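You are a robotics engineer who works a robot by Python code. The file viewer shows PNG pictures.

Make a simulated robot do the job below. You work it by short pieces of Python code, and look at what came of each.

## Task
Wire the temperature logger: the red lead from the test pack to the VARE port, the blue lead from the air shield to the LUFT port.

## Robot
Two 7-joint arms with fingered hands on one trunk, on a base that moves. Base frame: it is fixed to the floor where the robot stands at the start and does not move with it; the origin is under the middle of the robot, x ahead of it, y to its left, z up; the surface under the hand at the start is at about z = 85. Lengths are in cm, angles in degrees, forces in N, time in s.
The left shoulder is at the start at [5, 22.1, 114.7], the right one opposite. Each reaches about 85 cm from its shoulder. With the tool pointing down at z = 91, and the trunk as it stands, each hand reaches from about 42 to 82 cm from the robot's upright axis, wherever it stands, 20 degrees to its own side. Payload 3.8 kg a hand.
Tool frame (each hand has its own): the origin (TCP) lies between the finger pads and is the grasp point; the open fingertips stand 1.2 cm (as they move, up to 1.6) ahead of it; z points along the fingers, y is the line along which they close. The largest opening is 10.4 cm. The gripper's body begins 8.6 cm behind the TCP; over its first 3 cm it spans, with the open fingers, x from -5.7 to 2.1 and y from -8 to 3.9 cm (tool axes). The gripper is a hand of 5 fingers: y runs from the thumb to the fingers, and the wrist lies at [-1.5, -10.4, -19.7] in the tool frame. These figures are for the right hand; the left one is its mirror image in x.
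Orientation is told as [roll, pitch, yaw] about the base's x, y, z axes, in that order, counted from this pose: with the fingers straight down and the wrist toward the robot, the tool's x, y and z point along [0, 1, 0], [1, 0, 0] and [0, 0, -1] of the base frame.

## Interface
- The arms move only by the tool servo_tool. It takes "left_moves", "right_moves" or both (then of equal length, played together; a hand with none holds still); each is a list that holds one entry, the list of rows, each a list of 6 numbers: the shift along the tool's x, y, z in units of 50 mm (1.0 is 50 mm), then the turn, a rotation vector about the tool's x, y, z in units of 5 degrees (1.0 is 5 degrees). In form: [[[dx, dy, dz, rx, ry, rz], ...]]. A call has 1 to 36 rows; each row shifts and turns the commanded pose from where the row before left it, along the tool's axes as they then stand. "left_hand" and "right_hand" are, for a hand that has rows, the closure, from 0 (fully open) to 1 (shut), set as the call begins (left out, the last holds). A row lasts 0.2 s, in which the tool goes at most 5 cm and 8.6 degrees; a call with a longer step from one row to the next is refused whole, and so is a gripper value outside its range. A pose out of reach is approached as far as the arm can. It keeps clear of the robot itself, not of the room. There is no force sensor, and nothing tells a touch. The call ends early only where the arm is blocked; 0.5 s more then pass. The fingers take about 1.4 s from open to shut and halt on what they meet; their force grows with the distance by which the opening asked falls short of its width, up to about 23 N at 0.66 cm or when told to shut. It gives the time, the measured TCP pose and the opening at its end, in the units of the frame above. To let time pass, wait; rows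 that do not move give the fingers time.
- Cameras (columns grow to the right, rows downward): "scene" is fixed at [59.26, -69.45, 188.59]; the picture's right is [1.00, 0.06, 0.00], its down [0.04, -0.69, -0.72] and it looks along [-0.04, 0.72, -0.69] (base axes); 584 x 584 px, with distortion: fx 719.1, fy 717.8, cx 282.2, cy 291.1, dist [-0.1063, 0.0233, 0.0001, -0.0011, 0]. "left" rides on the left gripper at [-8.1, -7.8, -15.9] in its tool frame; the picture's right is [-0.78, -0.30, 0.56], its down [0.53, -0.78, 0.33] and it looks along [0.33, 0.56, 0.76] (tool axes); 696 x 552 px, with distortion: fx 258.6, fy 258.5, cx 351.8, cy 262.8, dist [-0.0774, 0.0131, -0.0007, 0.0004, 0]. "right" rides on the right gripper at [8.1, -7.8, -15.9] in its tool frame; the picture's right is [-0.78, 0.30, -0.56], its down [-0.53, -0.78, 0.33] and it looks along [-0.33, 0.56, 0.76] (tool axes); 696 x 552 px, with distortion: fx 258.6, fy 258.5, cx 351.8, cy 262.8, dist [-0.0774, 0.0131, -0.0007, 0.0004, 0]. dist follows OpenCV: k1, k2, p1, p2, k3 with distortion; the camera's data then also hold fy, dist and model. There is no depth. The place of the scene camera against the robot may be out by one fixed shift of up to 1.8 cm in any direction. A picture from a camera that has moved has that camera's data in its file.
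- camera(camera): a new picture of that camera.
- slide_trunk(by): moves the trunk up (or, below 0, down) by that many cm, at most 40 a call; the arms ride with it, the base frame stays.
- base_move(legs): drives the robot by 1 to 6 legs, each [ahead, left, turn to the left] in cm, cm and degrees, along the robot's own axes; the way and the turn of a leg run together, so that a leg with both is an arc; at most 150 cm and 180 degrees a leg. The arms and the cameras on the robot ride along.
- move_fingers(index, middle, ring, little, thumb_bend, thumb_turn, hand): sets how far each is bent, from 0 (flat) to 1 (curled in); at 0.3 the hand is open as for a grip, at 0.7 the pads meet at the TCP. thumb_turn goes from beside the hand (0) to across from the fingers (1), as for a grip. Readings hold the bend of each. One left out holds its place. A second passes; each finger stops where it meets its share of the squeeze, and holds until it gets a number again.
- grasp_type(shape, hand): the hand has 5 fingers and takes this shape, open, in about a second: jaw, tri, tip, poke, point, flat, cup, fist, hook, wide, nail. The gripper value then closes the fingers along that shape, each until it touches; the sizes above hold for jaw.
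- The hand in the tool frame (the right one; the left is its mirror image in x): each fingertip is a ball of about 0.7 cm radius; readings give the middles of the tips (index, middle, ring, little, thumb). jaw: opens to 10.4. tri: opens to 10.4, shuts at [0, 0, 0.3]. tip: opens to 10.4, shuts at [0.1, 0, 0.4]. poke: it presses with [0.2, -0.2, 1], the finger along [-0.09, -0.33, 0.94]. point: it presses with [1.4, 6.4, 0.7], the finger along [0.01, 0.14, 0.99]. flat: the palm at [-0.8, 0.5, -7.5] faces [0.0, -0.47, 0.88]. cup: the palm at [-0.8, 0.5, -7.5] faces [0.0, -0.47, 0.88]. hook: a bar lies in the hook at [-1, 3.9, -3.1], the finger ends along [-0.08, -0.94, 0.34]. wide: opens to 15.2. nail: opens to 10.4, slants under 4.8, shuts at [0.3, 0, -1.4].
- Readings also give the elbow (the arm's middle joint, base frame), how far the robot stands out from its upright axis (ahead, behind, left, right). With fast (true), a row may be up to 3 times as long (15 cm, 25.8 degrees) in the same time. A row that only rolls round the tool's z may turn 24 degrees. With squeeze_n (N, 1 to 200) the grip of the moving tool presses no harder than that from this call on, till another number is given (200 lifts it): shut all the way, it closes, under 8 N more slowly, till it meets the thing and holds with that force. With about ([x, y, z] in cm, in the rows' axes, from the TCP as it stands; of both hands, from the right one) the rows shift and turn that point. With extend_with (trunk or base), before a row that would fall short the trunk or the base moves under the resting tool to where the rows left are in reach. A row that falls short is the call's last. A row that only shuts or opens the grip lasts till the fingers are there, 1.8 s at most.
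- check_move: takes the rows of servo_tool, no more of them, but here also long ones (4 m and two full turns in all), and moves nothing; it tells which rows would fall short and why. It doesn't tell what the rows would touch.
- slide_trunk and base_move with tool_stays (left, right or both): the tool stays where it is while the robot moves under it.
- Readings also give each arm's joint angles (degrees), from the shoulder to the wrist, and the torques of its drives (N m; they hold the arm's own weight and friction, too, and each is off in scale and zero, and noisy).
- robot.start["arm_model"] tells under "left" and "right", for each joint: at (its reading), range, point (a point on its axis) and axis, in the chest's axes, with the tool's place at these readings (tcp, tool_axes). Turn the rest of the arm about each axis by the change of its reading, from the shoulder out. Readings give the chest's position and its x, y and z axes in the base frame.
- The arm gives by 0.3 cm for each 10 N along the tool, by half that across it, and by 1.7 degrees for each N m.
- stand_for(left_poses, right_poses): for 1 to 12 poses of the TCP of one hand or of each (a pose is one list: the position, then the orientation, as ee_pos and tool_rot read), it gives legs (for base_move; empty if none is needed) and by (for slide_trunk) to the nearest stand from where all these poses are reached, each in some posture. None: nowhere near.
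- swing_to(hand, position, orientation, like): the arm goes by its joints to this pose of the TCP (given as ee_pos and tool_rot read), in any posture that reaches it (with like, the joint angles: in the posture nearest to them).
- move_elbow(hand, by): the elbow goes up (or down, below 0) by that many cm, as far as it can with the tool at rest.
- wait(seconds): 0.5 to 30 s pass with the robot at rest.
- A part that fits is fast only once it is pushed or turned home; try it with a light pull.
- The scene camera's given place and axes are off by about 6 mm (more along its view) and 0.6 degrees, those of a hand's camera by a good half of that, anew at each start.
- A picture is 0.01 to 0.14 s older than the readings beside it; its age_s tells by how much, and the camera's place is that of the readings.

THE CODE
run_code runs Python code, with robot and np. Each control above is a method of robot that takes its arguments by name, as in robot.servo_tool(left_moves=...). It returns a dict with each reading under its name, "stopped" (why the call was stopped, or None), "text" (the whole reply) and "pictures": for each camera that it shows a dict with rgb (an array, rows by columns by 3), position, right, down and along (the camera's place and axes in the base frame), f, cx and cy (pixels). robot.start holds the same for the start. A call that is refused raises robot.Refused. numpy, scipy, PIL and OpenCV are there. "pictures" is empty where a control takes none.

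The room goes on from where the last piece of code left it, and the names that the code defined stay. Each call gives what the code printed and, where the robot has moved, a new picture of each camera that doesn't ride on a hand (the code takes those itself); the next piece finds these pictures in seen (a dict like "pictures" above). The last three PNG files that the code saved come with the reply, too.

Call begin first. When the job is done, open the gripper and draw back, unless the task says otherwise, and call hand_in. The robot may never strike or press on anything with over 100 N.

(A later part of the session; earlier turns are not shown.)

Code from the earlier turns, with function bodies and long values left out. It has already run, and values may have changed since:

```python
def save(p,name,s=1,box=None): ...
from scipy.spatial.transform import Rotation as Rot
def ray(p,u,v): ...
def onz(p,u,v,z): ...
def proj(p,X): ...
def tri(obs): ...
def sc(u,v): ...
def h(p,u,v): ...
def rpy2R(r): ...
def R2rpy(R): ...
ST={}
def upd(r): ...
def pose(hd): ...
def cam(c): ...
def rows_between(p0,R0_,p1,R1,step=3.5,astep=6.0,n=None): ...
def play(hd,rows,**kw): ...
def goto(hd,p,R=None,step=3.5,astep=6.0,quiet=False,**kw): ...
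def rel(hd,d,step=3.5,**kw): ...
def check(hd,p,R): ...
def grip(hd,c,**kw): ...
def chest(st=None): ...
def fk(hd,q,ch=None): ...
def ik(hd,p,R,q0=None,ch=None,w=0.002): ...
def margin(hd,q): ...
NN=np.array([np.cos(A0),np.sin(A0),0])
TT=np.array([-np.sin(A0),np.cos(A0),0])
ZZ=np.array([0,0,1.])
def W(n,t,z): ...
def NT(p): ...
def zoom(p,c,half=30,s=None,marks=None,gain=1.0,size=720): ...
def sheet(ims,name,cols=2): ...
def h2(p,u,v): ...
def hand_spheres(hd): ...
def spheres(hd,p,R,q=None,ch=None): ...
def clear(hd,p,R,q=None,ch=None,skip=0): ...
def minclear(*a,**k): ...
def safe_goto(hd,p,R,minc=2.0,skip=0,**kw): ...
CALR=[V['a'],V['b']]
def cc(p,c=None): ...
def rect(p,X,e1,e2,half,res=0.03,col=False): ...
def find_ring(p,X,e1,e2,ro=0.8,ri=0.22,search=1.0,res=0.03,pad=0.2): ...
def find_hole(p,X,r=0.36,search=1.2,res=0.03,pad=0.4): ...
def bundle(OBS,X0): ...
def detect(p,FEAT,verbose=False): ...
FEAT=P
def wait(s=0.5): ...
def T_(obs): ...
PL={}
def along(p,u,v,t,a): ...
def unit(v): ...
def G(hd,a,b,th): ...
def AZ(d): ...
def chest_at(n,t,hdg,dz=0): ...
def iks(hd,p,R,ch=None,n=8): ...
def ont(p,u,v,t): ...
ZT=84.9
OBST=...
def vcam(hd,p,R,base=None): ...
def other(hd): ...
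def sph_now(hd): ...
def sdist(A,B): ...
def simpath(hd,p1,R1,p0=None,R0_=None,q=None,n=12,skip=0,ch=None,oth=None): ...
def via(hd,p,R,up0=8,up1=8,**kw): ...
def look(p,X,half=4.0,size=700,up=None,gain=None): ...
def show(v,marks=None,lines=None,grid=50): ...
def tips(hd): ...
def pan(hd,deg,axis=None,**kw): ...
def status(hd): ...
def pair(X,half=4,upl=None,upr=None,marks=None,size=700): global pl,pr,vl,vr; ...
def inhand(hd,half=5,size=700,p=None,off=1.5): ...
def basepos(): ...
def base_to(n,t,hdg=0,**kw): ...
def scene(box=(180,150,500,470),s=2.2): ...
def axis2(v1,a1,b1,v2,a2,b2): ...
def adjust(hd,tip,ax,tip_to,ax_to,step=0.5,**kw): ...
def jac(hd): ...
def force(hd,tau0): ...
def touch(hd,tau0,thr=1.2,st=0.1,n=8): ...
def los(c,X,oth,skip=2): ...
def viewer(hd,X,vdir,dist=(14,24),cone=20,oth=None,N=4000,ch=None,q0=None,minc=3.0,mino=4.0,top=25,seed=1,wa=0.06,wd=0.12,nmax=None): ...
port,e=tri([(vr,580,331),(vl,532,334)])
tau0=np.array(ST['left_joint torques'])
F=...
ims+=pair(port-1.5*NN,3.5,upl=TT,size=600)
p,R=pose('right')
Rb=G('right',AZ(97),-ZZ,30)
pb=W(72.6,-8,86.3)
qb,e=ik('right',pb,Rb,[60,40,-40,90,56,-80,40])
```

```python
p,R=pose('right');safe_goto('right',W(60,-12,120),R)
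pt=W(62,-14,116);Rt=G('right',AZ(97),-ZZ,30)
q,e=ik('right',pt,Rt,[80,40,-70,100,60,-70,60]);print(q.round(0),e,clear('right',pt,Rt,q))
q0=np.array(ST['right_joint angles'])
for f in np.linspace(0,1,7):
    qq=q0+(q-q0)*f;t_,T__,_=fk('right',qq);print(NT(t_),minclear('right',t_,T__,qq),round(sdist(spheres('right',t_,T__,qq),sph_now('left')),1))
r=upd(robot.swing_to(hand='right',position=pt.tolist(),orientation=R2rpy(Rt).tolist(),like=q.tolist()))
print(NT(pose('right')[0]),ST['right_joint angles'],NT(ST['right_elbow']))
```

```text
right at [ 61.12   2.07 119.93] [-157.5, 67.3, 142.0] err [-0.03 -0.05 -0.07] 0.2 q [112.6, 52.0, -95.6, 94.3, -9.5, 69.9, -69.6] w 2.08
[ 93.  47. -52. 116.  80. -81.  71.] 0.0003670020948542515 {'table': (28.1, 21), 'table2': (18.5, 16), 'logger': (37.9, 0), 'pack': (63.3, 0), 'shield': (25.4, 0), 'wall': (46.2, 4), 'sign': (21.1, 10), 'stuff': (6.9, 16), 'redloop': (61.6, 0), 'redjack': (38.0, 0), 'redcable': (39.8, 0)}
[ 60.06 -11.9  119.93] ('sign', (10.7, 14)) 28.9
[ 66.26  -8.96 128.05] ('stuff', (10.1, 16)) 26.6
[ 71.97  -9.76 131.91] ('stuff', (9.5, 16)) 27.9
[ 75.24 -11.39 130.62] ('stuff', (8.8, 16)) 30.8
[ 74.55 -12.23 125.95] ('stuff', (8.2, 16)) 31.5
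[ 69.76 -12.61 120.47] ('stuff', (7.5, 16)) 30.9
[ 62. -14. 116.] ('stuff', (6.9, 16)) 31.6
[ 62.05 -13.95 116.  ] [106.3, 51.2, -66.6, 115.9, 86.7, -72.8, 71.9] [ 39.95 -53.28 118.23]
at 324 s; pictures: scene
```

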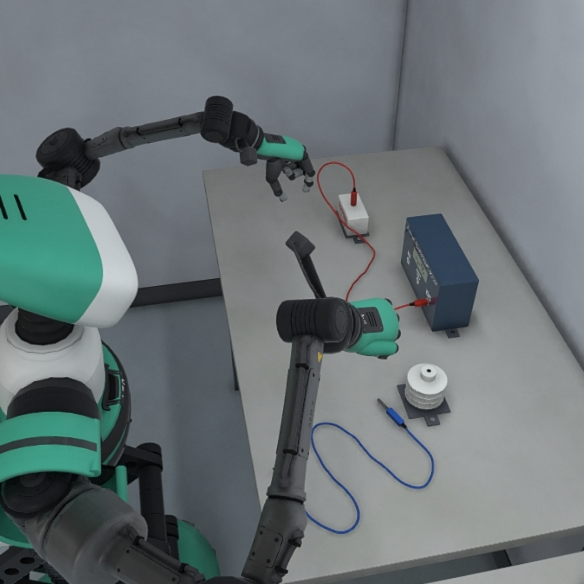

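```python
base_to(14.5,4)
grip('right',0.76)
r=safe_goto('right',W(68,-12,97),G('right',AZ(97),-ZZ,30));wait()
B1=cam('right')
r=safe_goto('right',W(66,-13,91),G('right',AZ(97),-ZZ,30));wait()
B2=cam('right');print(NT(ST['right_elbow']))
X=W(74,-6.5,85.5)
b1=look(B1,X,8,up=NN);b2=look(B2,X,8,up=NN)
sheet([show(b1,[*PL['bp'],FEAT['shield']]),show(b2,[*PL['bp'],FEAT['shield']])],'a.png')
```

```text
base [14.25  4.31  0.2 ] L [ 61.54  44.71 109.98] R [ 61.58   0.47 115.96]
right at [68.79  3.86 96.99] [30.0, -0.2, 20.4] err [-0.15 -0.11 -0.01] 0.2 q [82.7, 69.4, -73.7, 111.5, 84.5, -47.2, 45.1] w 2.53
right at [67.35  2.66 91.07] [30.2, 0.2, 20.3] err [0.13 0.13 0.07] 0.3 q [75.7, 72.4, -76.3, 113.6, 80.2, -39.3, 44.7] w 2.53
[ 30.72 -44.67 110.39]
at 330 s; pictures: scene, a.png
```

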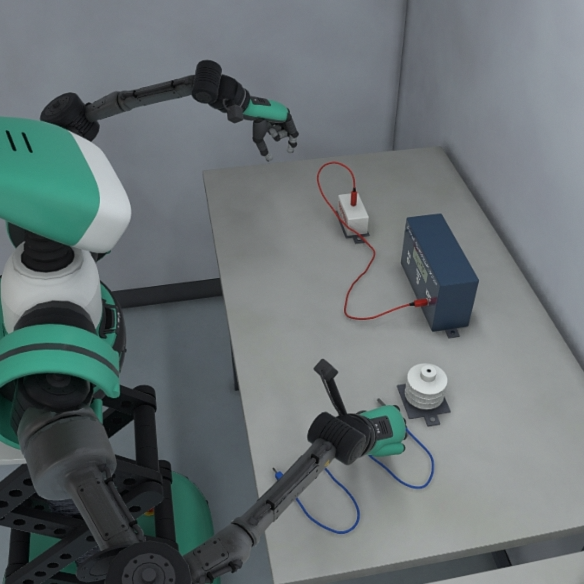

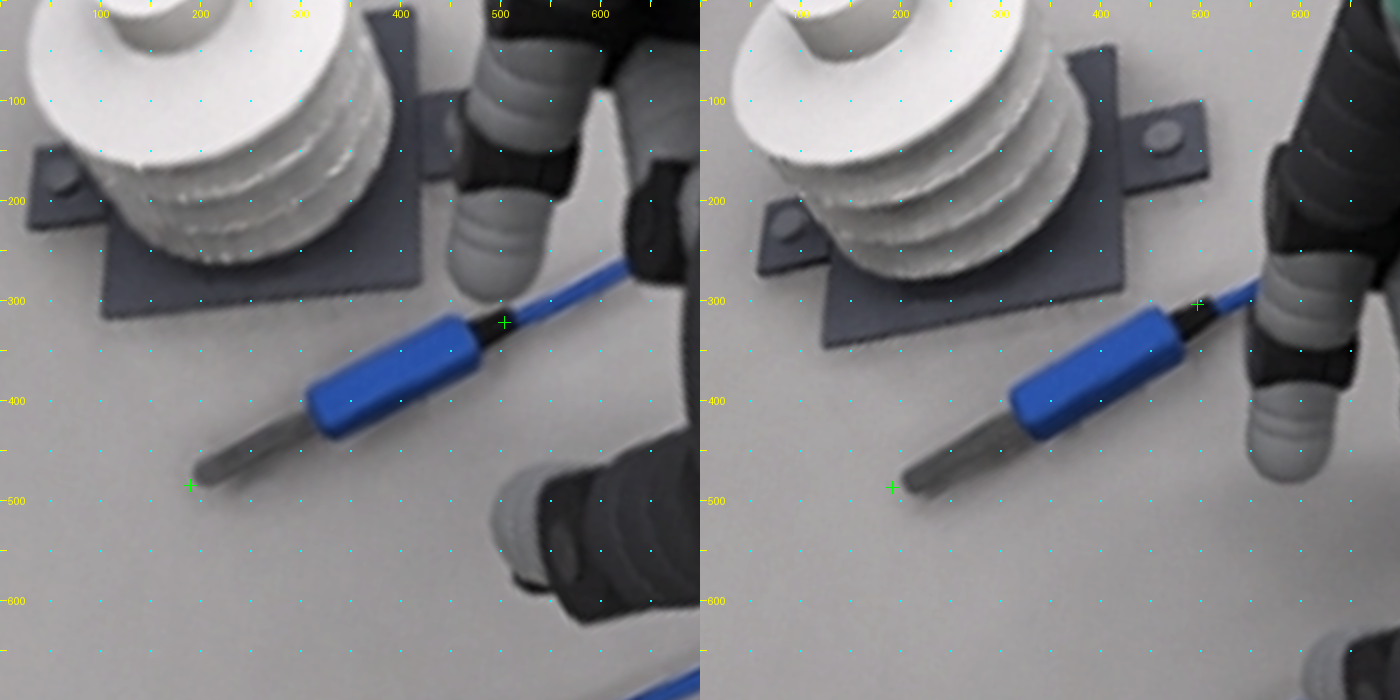

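```python
for v,tp,bc,jn,c1,c2,ed in [(b1,(194,479),(394,377),(517,317),(102,318),(421,284),(200,168)),(b2,(203,488),(397,375),(514,303),(123,346),(423,288),(170,166))]:
    print([NT(onz(v,*x,85.5)) for x in(tp,bc,jn)],[NT(onz(v,*x,85.3)) for x in(c1,c2)],NT(onz(v,*ed,91.3)))
print([ (NT(x),e) for x,e in [tri([(b1,194,479),(b2,203,488),(cc(CALR[4]),409,455),(cc(CALR[7]),180.7,303.6)])]])
Rb=G('right',AZ(97),-ZZ,30);pb=W(72.8,-8.3,86.3);qb,_=ik('right',pb,Rb)
vs=viewer('left',W(74.5,-7,88),W(0.1,-1,-0.4),oth=[sph_now('right'),spheres('right',pb,Rb,qb)],N=30000,dist=(20,38),minc=3.5,mino=4.0,top=60,cone=15,wd=0.25,wa=0.03)
```

```text
[array([71.18, -2.88, 85.5 ]), array([73.21, -7.53, 85.5 ]), array([ 74.37, -10.36,  85.5 ])] [array([75.62, -0.22, 85.3 ]), array([75.57, -8.16, 85.3 ])] [75.6  -4.86 91.3 ]
[array([71.08, -3.01, 85.5 ]), array([73.09, -7.62, 85.5 ]), array([ 74.39, -10.37,  85.5 ])] [array([75.53, -0.4 , 85.3 ]), array([75.44, -8.24, 85.3 ])] [75.28 -4.75 91.3 ]
[(array([71.  , -3.03, 85.72]), [0.11, 0.09, 0.05, 0.08])]
4253 cands
0 D 20.9 dir [ 0.08 -0.89 -0.45] (536, 62) turn 103 [88.88  0.8  96.8 ] [  71.   10.  -46.   51.   97.  -39. -104.] ('logger', (4.1, 5)) oth 12.0
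1 D 20.8 dir [ 0.14 -0.88 -0.45] (540, 141) turn 103 [86.67 -0.62 96.67] [  68.    8.  -40.   51.  102.  -45. -105.] ('shield', (4.0, 1)) oth 10.8
2 D 20.3 dir [ 0.16 -0.87 -0.47] (605, 205) turn 128 [ 80.62  -5.31 102.93] [  95.   19. -100.   56.   15.   46.   15.] ('redjack', (4.7, 14)) oth 7.3
3 D 20.7 dir [ 0.04 -0.89 -0.45] (615, 93) turn 130 [ 83.45  -3.58 104.45] [ 93.  20. -97.  55.  16.  43.   4.] ('redjack', (4.1, 14)) oth 10.0
4 D 20.8 dir [ 0.23 -0.88 -0.42] (525, 131) turn 108 [85.03 -0.45 98.31] [  64.   15.  -44.   66.   98.  -36. -105.] ('shield', (4.4, 1)) oth 10.0
5 D 20.4 dir [ 0.14 -0.89 -0.44] (423, 128) turn 150 [ 80.71  -5.53 100.21] [  68.   18.  -55.   76.   93.  -38. -137.] ('redjack', (4.1, 14)) oth 4.4
at 330 s; pictures: none, as the robot has not moved
```

```python
grip('right',0.79)
ab=AZ(105);Rb=G('right',ab,-ZZ,30);pb=W(74.1,-10.0,86.3)-0.2*ab
goto('right',pb+W(-2.5,-1,4),Rb,step=1.5)
goto('right',pb+1.6*ZZ,Rb,step=0.7);wait();status('right')
tau0=np.array(ST['right_joint torques'])
pr=cam('right');J1=look(pr,W(74.1,-9,85.5),5,up=NN);show(J1,tips('right')[[0,4]]*[1,1,0]+85.8*ZZ).save('a.png')
```

```text
right at [72.4   5.54 90.21] [29.9, -0.1, 28.5] err [ 0.1  -0.05 -0.09] 0.2 q [77.6, 59.4, -75.9, 95.1, 93.8, -42.5, 23.3] w 1.98
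right at [74.46  7.05 88.14] [29.9, 0.0, 28.0] err [-0.05 -0.09  0.24] 0.3 q [76.4, 53.8, -76.3, 88.3, 93.1, -41.2, 21.6] w 1.98
[ 74.06 -10.27  88.16] [29.9, 0.0, 27.9] w 1.98 [0.08, 1.77, 0.42] [-0.01, -1.93, 0.21] [15.2, 3.07, 9.13, 1.76, 0.22, 0.6, 0.01]
at 334 s; pictures: scene, a.png
```

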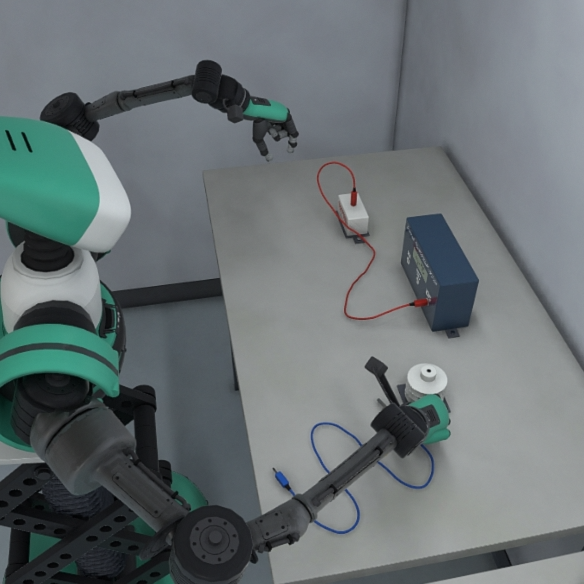

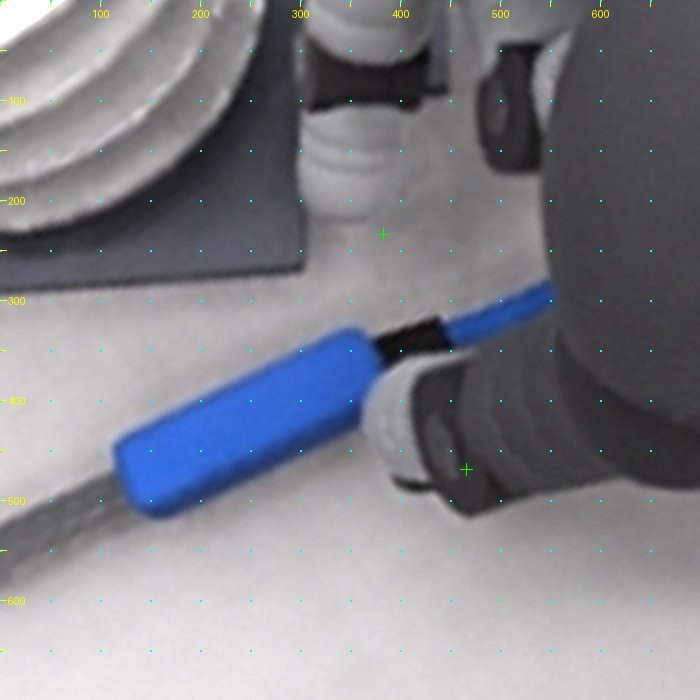

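```python
rel('right',W(0.1,-0.25,-0.7),step=0.3);wait();print(force('right',tau0),NT(pose('right')[0]))
rel('right',W(0,0,-0.7),step=0.3);wait();print(force('right',tau0),NT(pose('right')[0]))
tau0=np.array(ST['right_joint torques'])
touch('right',tau0,n=9)
pr=cam('right');J1=look(pr,W(74.1,-9,85.5),5,up=NN);show(J1).save('a.png')
```

```text
[-0.51 -0.24  0.35] [ 74.31 -10.49  87.45]
[-0.62 -0.3   0.36] [ 74.21 -10.4   86.7 ]
[ 0.49  0.31 -0.47] [ 74.15 -10.41  86.45] 1.98
[ 0.24  0.08 -0.2 ] [ 74.18 -10.4   86.4 ] 1.98
[0.03 0.04 0.05] [ 74.17 -10.49  86.35] 1.98
[ 0.25 -0.25  0.5 ] [ 74.24 -10.47  86.3 ] 1.98
[-0.1  -0.29  2.61] [ 74.26 -10.47  86.29] 2.08
at 342 s; pictures: scene, a.png
```

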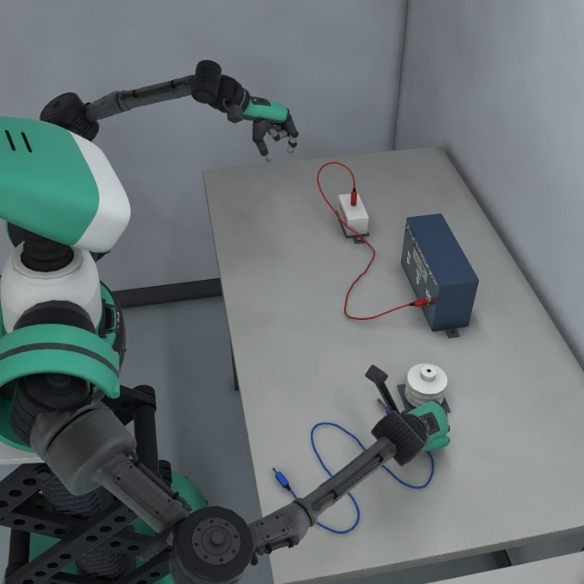

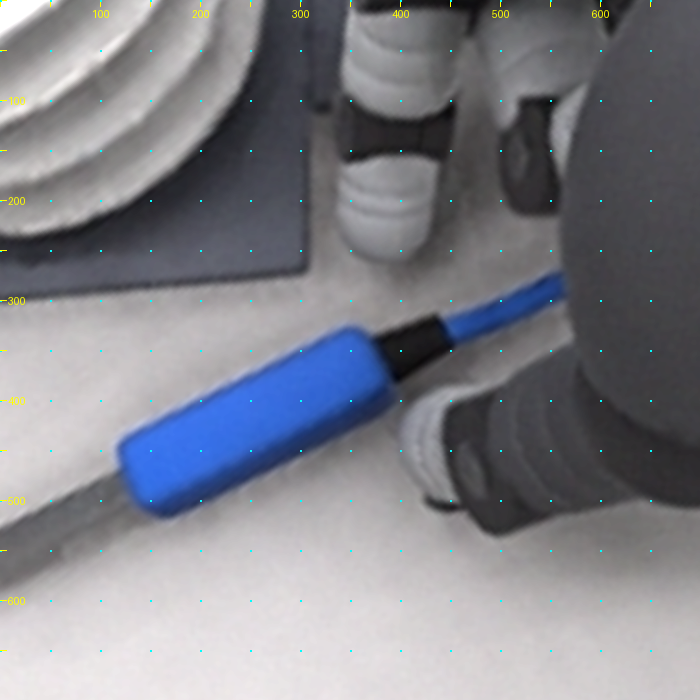

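```python
grip('right',1.0,squeeze_n=7);wait();status('right')
H0=inhand('right',6,off=2.5)
rel('right',0.25*ZZ);rel('right',W(-2,0.6,0),step=0.4);wait();H1=inhand('right',6,off=2.5)
rel('right',W(-2,0.8,0),step=0.4);wait();status('right');H2=inhand('right',6,off=2.5)
sheet([show(H0),show(H1),show(H2)],'a.png')
```

```text
[ 74.26 -10.45  86.29] [29.9, -0.1, 27.9] w 0.01 [0.17, 0.34, 0.43] [0.07, -1.11, 0.34] [13.59, 2.98, 8.16, 1.17, -0.01, 0.42, -0.07]
[70.17 -9.09 86.55] [30.0, -0.2, 28.0] w 0.01 [0.12, 0.13, 0.27] [-0.07, -0.75, 0.31] [13.29, 2.62, 8.94, 1.34, 0.1, 0.55, 0.0]
at 349 s; pictures: scene, a.png
```

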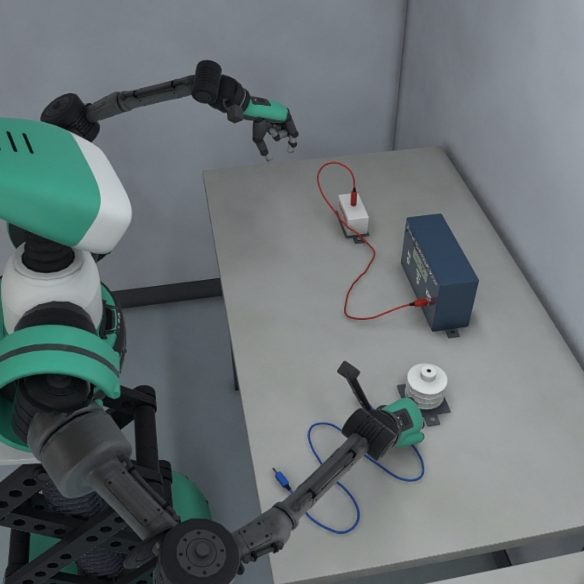

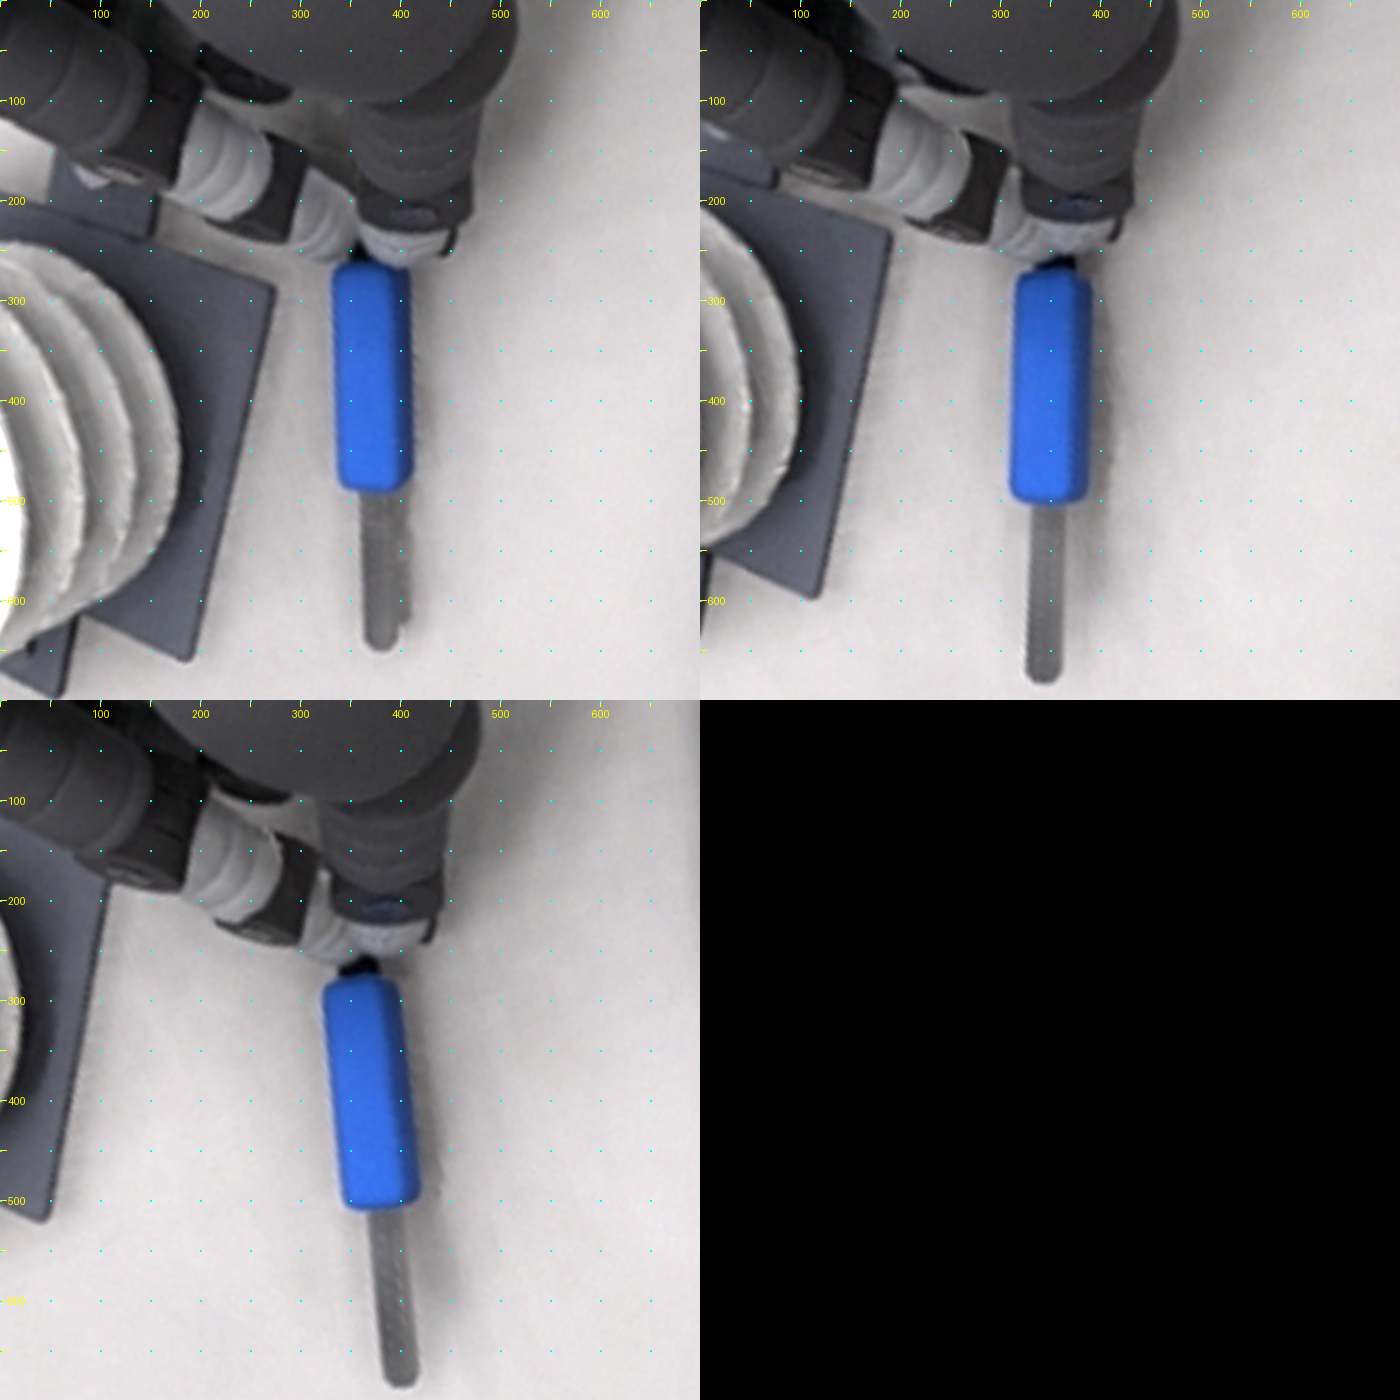

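```python
rel('right',-0.15*ZZ);grip('right',0.74);wait();rel('right',1.6*ZZ,step=0.5);wait();status('right')
pr=cam('right');J1=look(pr,W(69,-6.5,85.5),6,up=NN);show(J1).save('a.png')
```

```text
[70.23 -8.99 87.93] [29.9, -0.1, 27.9] w 2.79 [-0.03, 2.05, 0.35] [0.04, -2.25, 0.28] [13.72, 1.98, 9.37, 1.04, 0.13, 0.69, 0.04]
at 354 s; pictures: scene, a.png
```

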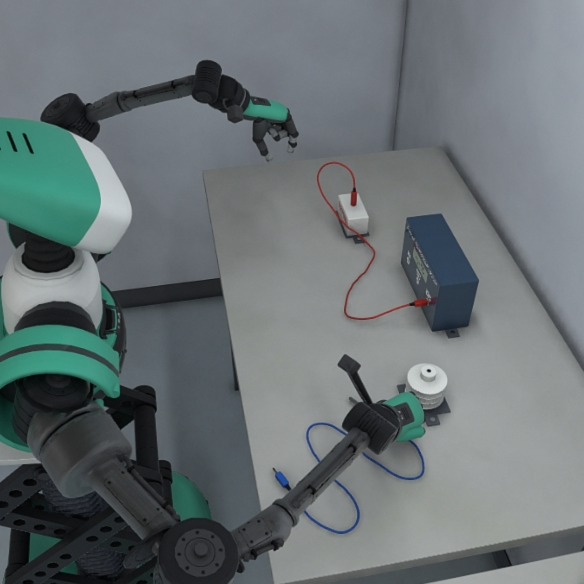

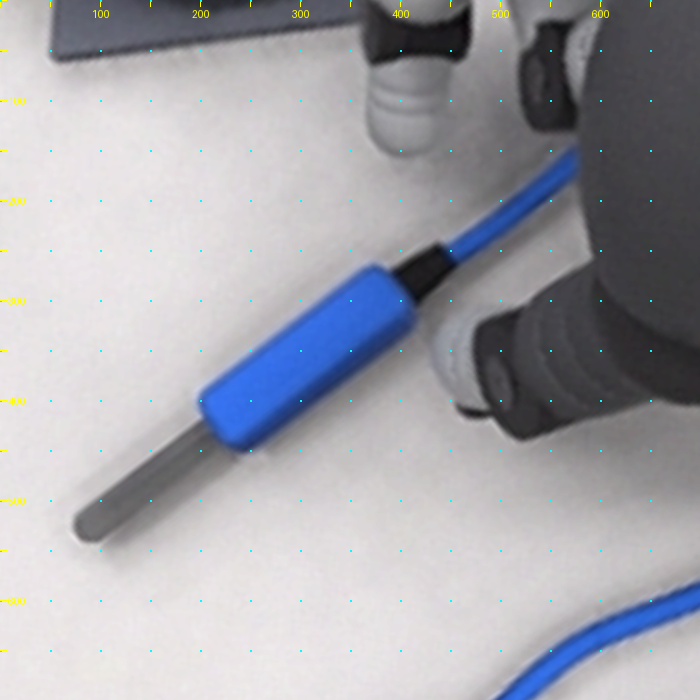

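```python
c=onz(J1,309,359,85.55);t=onz(J1,77,535,85.55);j=onz(J1,450,255,85.55);a=unit(t-j)
print(NT(c),NT(t),NT(j),np.degrees(np.arctan2(a@TT,a@NN)))
Rb=G('right',a,-ZZ,30);pb=c-0.7*a;pb[2]=86.3
print(clear('right',pb,Rb))
goto('right',pb+1.6*ZZ,Rb,step=0.7,astep=3)
goto('right',pb+0.35*ZZ,Rb,step=0.4);wait();status('right')
tau0=np.array(ST['right_joint torques'])
pr=cam('right');J1=look(pr,c,5,up=-a);show(J1,[c,t]).save('a.png')
```

```text
[68.87 -5.79 85.55] [65.98 -1.63 85.55] [70.54 -8.29 85.55] 124.41817140846334
{'table': (0.3, 0), 'table2': (13.7, 13), 'logger': (20.5, 4), 'pack': (48.3, 2), 'shield': (0.2, 9), 'wall': (36.6, 10), 'sign': (14.0, 13), 'stuff': (33.1, 13), 'redloop': (51.1, 2), 'redjack': (18.6, 2), 'redcable': (18.2, 2)}
right at [68.9   9.72 87.75] [30.1, 0.1, 47.9] err [ 0.03 -0.01 -0.15] 0.2 q [74.8, 50.8, -73.7, 88.3, 105.7, -49.9, -0.2] w 2.8
right at [68.78  9.78 86.81] [30.1, 0.2, 47.9] err [-0.09  0.05  0.16] 0.3 q [74.2, 50.5, -75.0, 87.5, 106.2, -48.5, -1.4] w 2.8
[69.18 -6.3  86.81] [30.1, 0.1, 47.9] w 2.8 [-0.03, 2.05, 0.35] [0.04, -2.25, 0.28] [15.23, 2.86, 9.35, 1.59, 0.49, 0.42, 0.02]
at 357 s; pictures: scene, a.png
```

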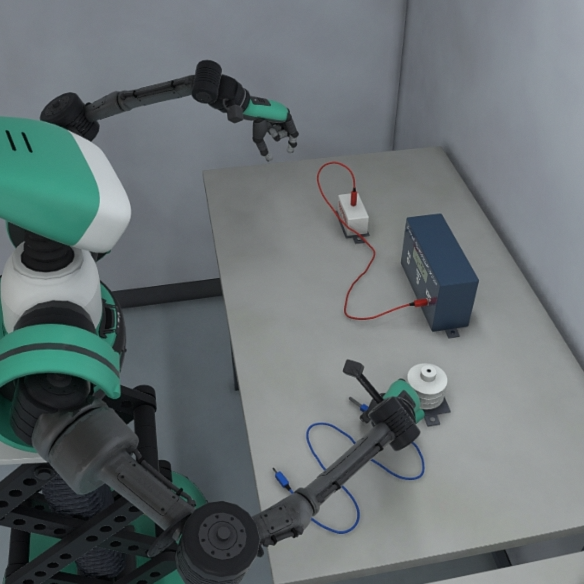

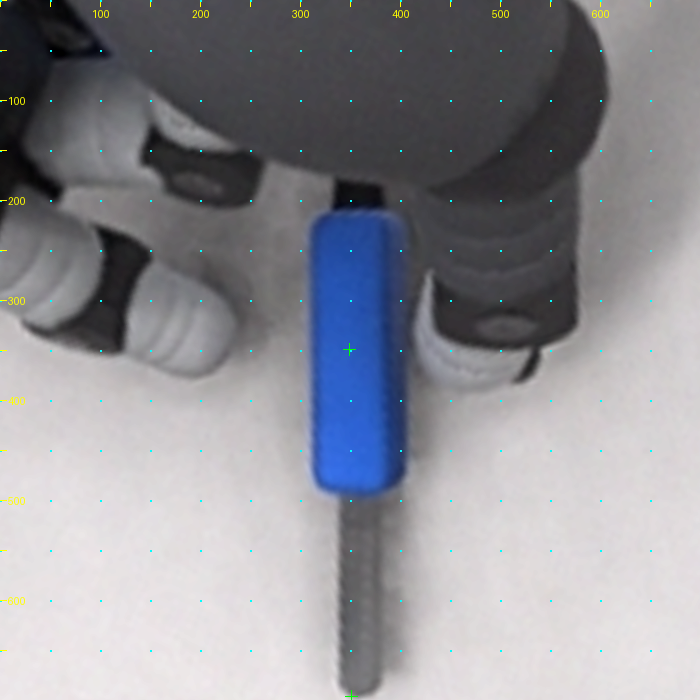

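```python
rel('right',-0.3*ZZ-0.1*pose('right')[1][:,1]);wait()
touch('right',tau0,n=6)
grip('right',1.0,squeeze_n=10);wait();status('right')
H0=inhand('right')
rel('right',2*ZZ-0.3*NN,step=0.5);wait(2);status('right')
H1=inhand('right')
sheet([show(H0),show(H1)],'a.png')
```

```text
[-0.24 -1.11  0.73] [69.17 -6.32 86.2 ] 2.8
[-0.5  -1.07  1.64] [69.17 -6.42 86.28] 2.73
[69.17 -6.4  86.26] [30.1, 0.2, 47.9] w 0.94 [0.14, 1.02, 0.41] [-0.01, -1.16, 0.3] [14.7, 2.51, 8.84, 1.47, 0.42, 0.42, 0.01]
[68.8  -6.39 88.23] [30.1, 0.1, 47.9] w 1.02 [0.1, 0.98, 0.38] [0.16, -1.19, 0.29] [15.4, 2.33, 9.28, 1.48, 0.55, 0.46, 0.02]
at 365 s; pictures: scene, a.png
```

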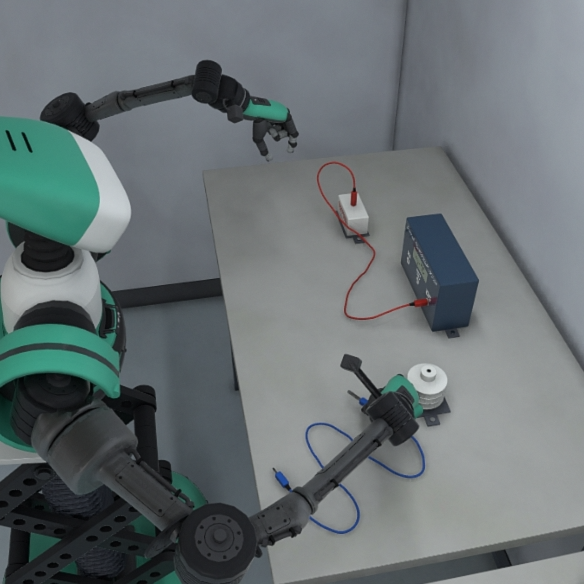

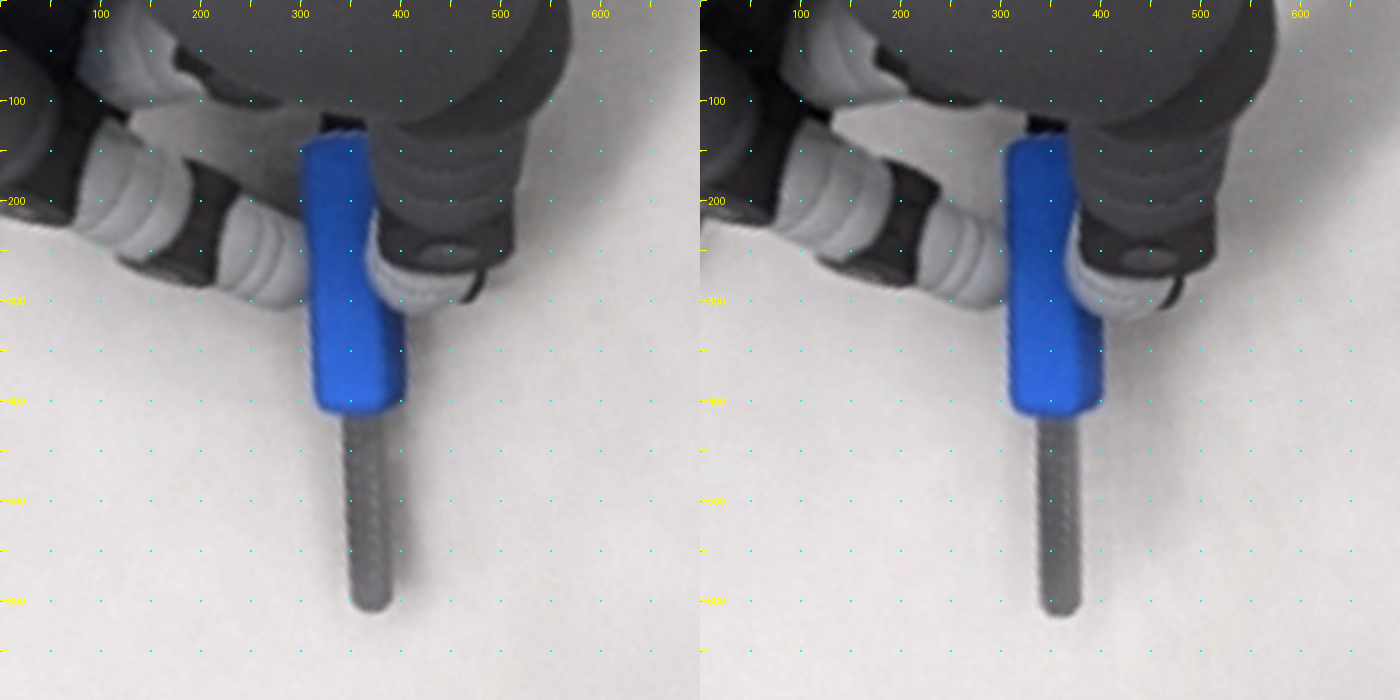

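```python
rel('right',W(-1.5,0,4),step=0.8)
a1=scene((240,330,480,570),2.5)
Rs=G('right',-ZZ,AZ(-25),30)
p0,R0_=pose('right');Rm=R0_@Rot.from_rotvec(Rot.from_matrix(R0_.T@Rs).as_rotvec()*0.5).as_matrix()
r=safe_goto('right',W(66,-8,97),Rm,step=1.0,astep=3);a2=scene((240,330,480,570),2.5)
if r: r=safe_goto('right',W(69,-6,102),Rs,step=1.0,astep=3)
wait();a3=scene((240,300,480,540),2.5)
sheet([a1,a2,a3,show(inhand('right',9,600))],'a.png')
```

```text
right at [66.02  7.31 97.13] [-14.5, -6.4, 63.0] err [-0.05 -0.09  0.13] 0.5 q [89.0, 61.8, -77.7, 121.3, 66.0, -55.3, 11.5] w 0.95
right at [ 68.51   9.99 101.85] [-60.1, 0.4, 78.2] err [-0.02 -0.04 -0.15] 0.4 q [92.5, 54.4, -86.0, 130.4, 24.2, -63.6, 4.3] w 0.95
at 375 s; pictures: scene, a.png
```

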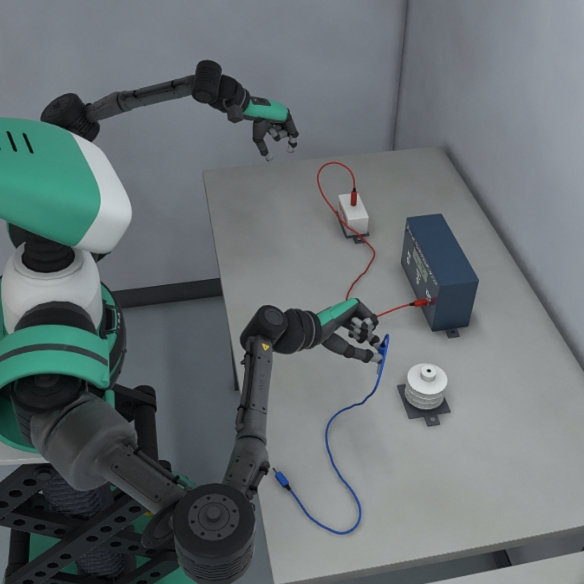

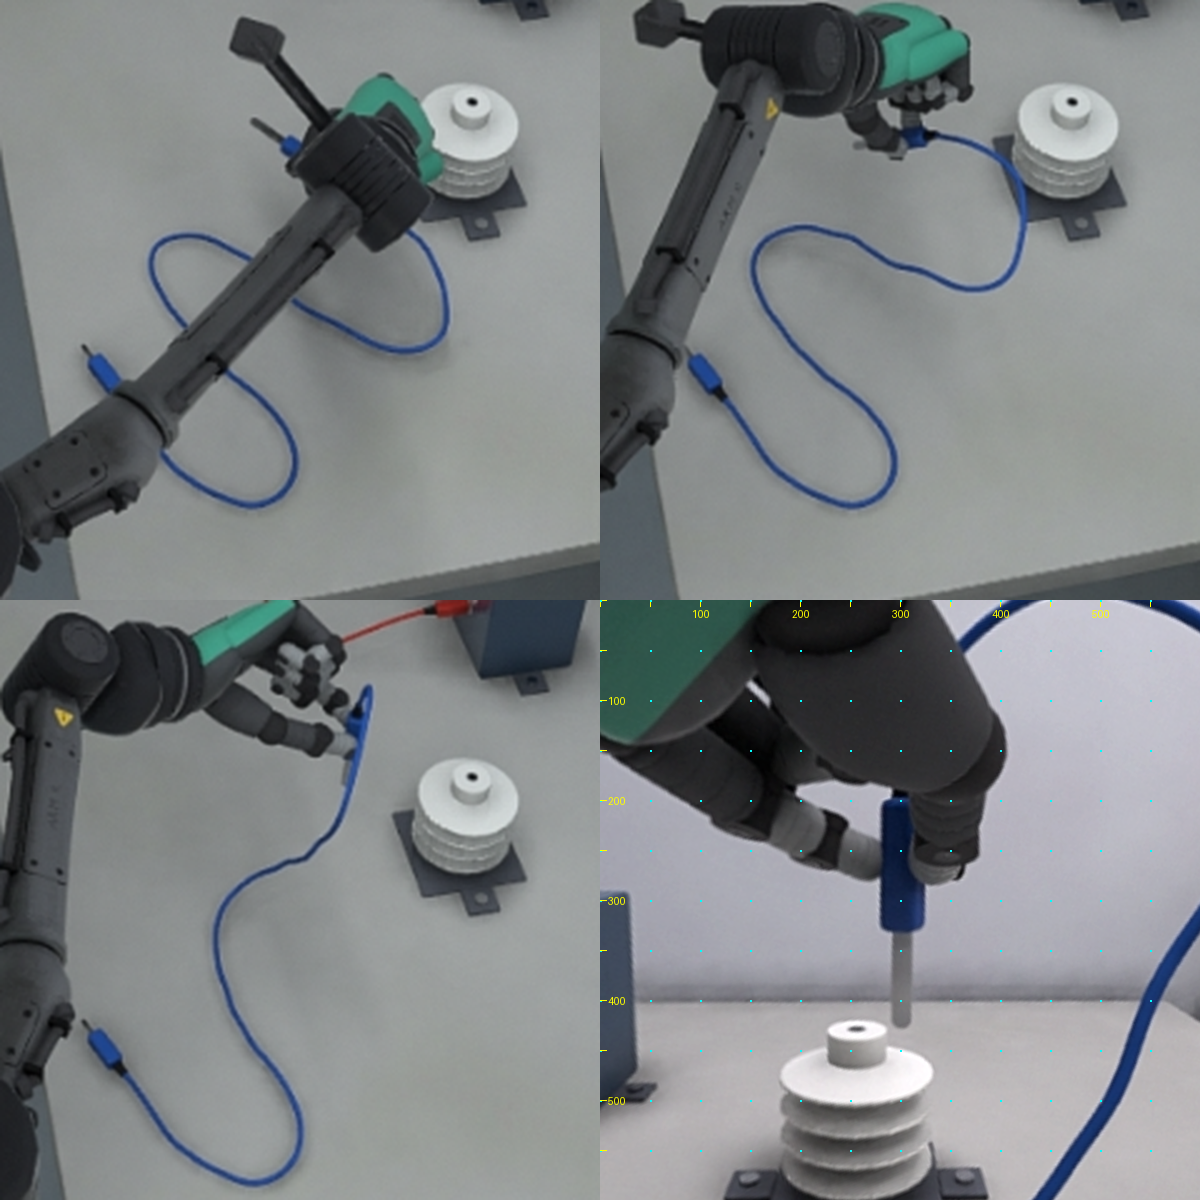

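```python
HS=FEAT['shield']
safe_goto('right',HS+W(-0.3,0,8.3),Rs,step=1.0)
qi,_=ik('right',HS+2.4*ZZ,Rs)
vs=viewer('left',HS+2*ZZ,W(0.1,-1,-0.35),oth=[sph_now('right'),spheres('right',HS+2.4*ZZ,Rs,qi)],N=40000,dist=(16,32),minc=4,mino=4.0,top=80,cone=20,wd=0.2,wa=0.04)
```

```text
right at [ 77.98  14.18 101.32] [-60.1, -0.2, 78.2] err [-0.15  0.09  0.09] 0.2 q [93.3, 42.3, -87.2, 106.4, 26.6, -52.6, -0.7] w 0.95
127 cands
0 D 19.0 dir [ 0.48 -0.87 -0.12] (623, 253) turn 99 [ 85.89   4.76 105.84] [ 76.  28. -76.  62.  37.  39.   6.] ('redjack', (4.0, 14)) oth 4.5
1 D 23.8 dir [ 0.29 -0.95 -0.15] (608, 234) turn 108 [ 86.21   7.24 106.64] [ 85.  25. -87.  46.  28.  55.  24.] ('logger', (4.6, 13)) oth 7.1
2 D 24.5 dir [ 0.22 -0.97 -0.1 ] (614, 75) turn 145 [ 61.35   5.85 101.11] [ 61.  41. -62.  83. 152. -75.  95.] ('redjack', (4.2, 14)) oth 5.2
3 D 26.3 dir [ 0.27 -0.95 -0.12] (554, 235) turn 111 [ 85.01   8.22 105.49] [ 88.  27. -91.  46.  24.  59.  27.] ('logger', (4.5, 5)) oth 7.1
4 D 25.3 dir [ 0.34 -0.94 -0.08] (458, 88) turn 117 [ 85.13  10.07 106.04] [ 79.  42. -77.  83.  22.  15. -20.] ('redjack', (4.1, 14)) oth 4.5
5 D 26.7 dir [ 0.29 -0.95 -0.14] (517, 141) turn 112 [ 85.74  10.06 105.98] [ 89.  38. -90.  68.  21.  35.   7.] ('logger', (5.9, 3)) oth 6.6
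at 377 s; pictures: scene
```

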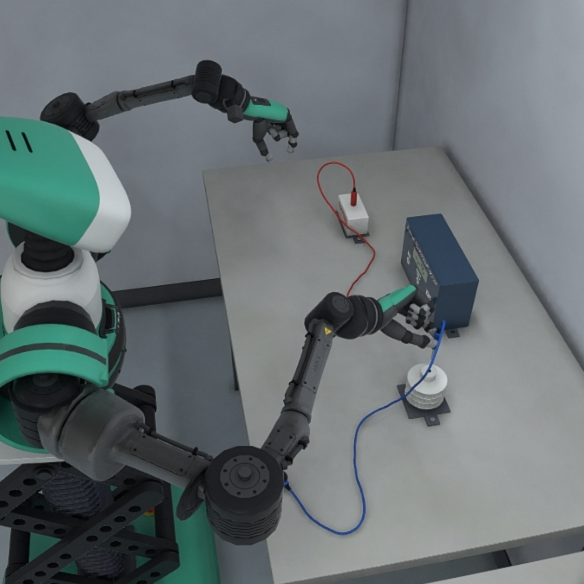

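```python
qh,_=ik('right',HS+6.5*ZZ,Rs)
vs=viewer('left',HS+0.8*ZZ,W(0.15,-0.9,-0.45),oth=[spheres('right',HS+2.4*ZZ,Rs,qi),sph_now('right')],N=30000,dist=(20,34),minc=5,mino=4.5,top=80,cone=16,wd=0.15,wa=0.12)
print(ST['left_joint angles'])
```

```text
1747 cands
0 D 20.5 dir [ 0.23 -0.85 -0.47] (622, 83) turn 90 [ 92.57   5.66 103.92] [ 75.  12. -42.  50.  97. -33. -92.] ('logger', (5.1, 5)) oth 7.7
1 D 23.0 dir [ 0.31 -0.69 -0.66] (625, 450) turn 70 [ 89.68   3.57 105.1 ] [ 94.  24. -97.  55.  44.  21.  61.] ('logger', (5.9, 5)) oth 6.8
2 D 21.1 dir [ 0.09 -0.87 -0.49] (531, 64) turn 105 [ 93.66   3.24 103.26] [  91.   -3.  -38.   13.  102.  -50. -123.] ('logger', (6.2, 5)) oth 6.8
3 D 21.6 dir [ 0.39 -0.79 -0.48] (572, 79) turn 88 [ 89.76   7.55 104.72] [ 90.  30. -80.  72.  75. -14. -43.] ('logger', (5.7, 3)) oth 5.7
4 D 20.2 dir [ 0.21 -0.93 -0.31] (557, 113) turn 110 [ 89.89   3.1  105.3 ] [ 96.  20. -99.  49.  21.  35.  17.] ('logger', (6.0, 5)) oth 4.5
5 D 20.9 dir [ 0.13 -0.9  -0.41] (537, 74) turn 112 [ 91.57   2.71 105.58] [ 102.   15. -108.   41.   17.   35.   25.] ('logger', (7.4, 5)) oth 4.8
[91.1, 94.8, -59.1, 120.9, 75.1, -71.7, 38.0]
at 377 s; pictures: none, as the robot has not moved
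```

```python
v=vs[0];pv=v['p']+W(-1,2.5,1)
print(simpath('left',pv+W(-4,6,7),v['R']))
r=safe_goto('left',pv+W(-4,6,7),v['R'],minc=4,step=2.5,astep=4)
if r: r=safe_goto('left',pv,v['R'],minc=4,step=1.5)
rel('right',-1.3*ZZ,step=0.6);wait();status('right')
sheet(pair(HS+3.0*ZZ,5),'a.png')
```

```text
(array([ 81.08,  35.77, -53.89,  72.78, 105.67, -33.14, -76.25]), 0.0, ('redloop', (9.9, 0)))
left at [ 81.89  33.94 111.87] [49.7, -31.8, -72.7] err [-0.07  0.02 -0.05] 0.4 q [82.9, 36.9, -56.8, 73.4, 108.3, -31.4, -76.8] w 3.03
left at [ 87.15  28.82 105.02] [49.0, -31.4, -72.3] err [-0.09 -0.18  0.1 ] 0.3 q [79.3, 22.2, -56.3, 57.7, 109.9, -28.3, -89.1] w 3.03
[79.3  -4.19 99.88] [-60.2, -0.2, 78.3] w 0.95 [0.1, 0.98, 0.38] [0.13, -1.32, 0.32] [15.91, 0.81, 9.54, 0.26, -0.72, 0.22, 0.08]
at 386 s; pictures: scene, a.png
```

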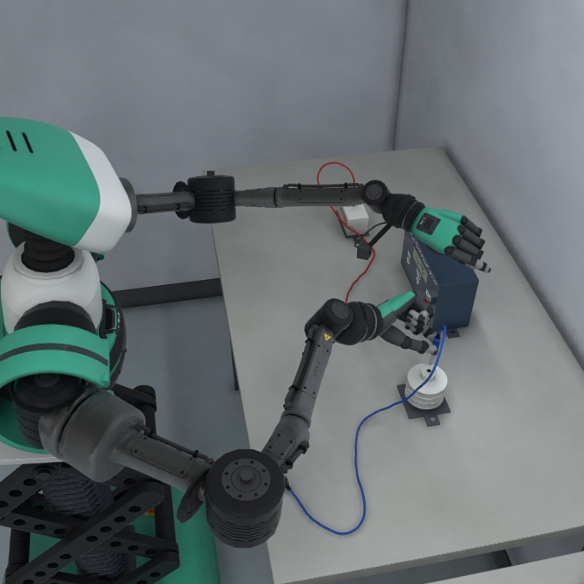

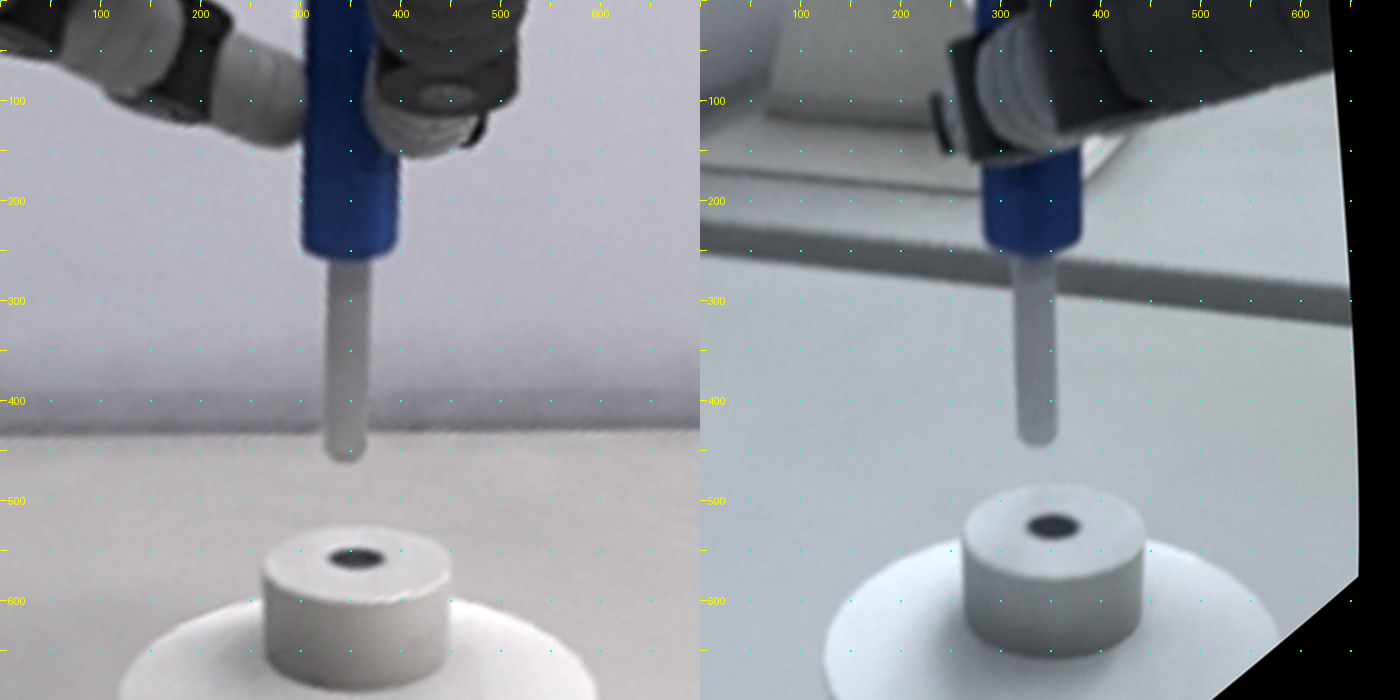

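```python
hole,e=tri([(vr,356,558),(vl,353,526)]);tip,e2=tri([(vr,345,463),(vl,337,446)])
ax=axis2(vr,(345,450),(350,255),vl,(337,435),(332.5,250))
print(NT(hole),e,NT(tip-hole),e2,NT(ax))
grip('right',1.0,squeeze_n=18)
adjust('right',tip,ax,hole+0.4*ZZ,-ZZ);wait();status('right')
sheet(pair(hole+1.8*ZZ,3.5),'a.png')
```

```text
[79.54 -4.4  92.87] [0.11, 0.11] [0.21 0.16 1.4 ] [0.1, 0.1] [-0.03  0.03 -1.  ]
[78.9  -4.09 99.03] [-62.2, 0.7, 78.2] w 0.78 [0.05, 0.94, 0.48] [0.14, -1.33, 0.36] [15.41, -0.25, 9.44, 0.31, -0.71, 0.18, 0.1]
at 388 s; pictures: scene, a.png
```

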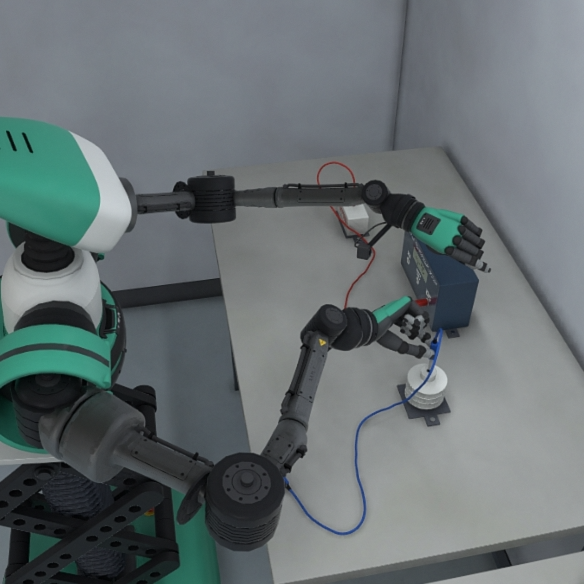

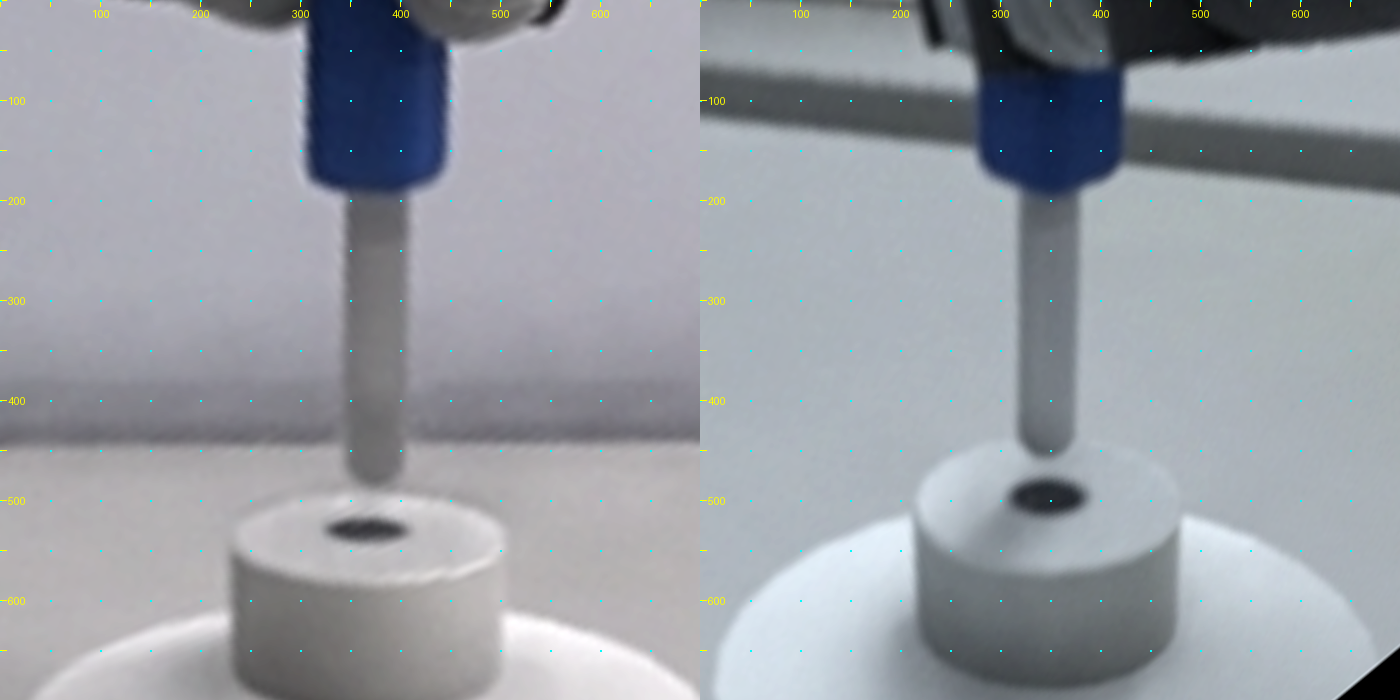

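```python
rel('right',W(0,0.06,-0.2),step=0.2);wait();tau0=np.array(ST['right_joint torques'])
for i in range(6):
    rel('right',-0.45*ZZ,step=0.15);wait();F=force('right',tau0);print(F,NT(pose('right')[0]))
    if F[2]>7: break
sheet(pair(hole+1.5*ZZ,3.5),'a.png')
```

```text
[-0.02  0.25 -0.08] [78.84 -4.17 98.44]
[ 0.65  0.19 -0.4 ] [78.91 -4.26 97.98]
[1.33 0.32 0.34] [78.96 -4.05 97.36]
[1.6  0.39 0.92] [78.84 -3.98 96.82]
[2.1  0.47 0.57] [78.83 -4.07 96.51]
[2.22 0.08 4.08] [78.79 -4.05 96.31]
at 399 s; pictures: scene, a.png
```

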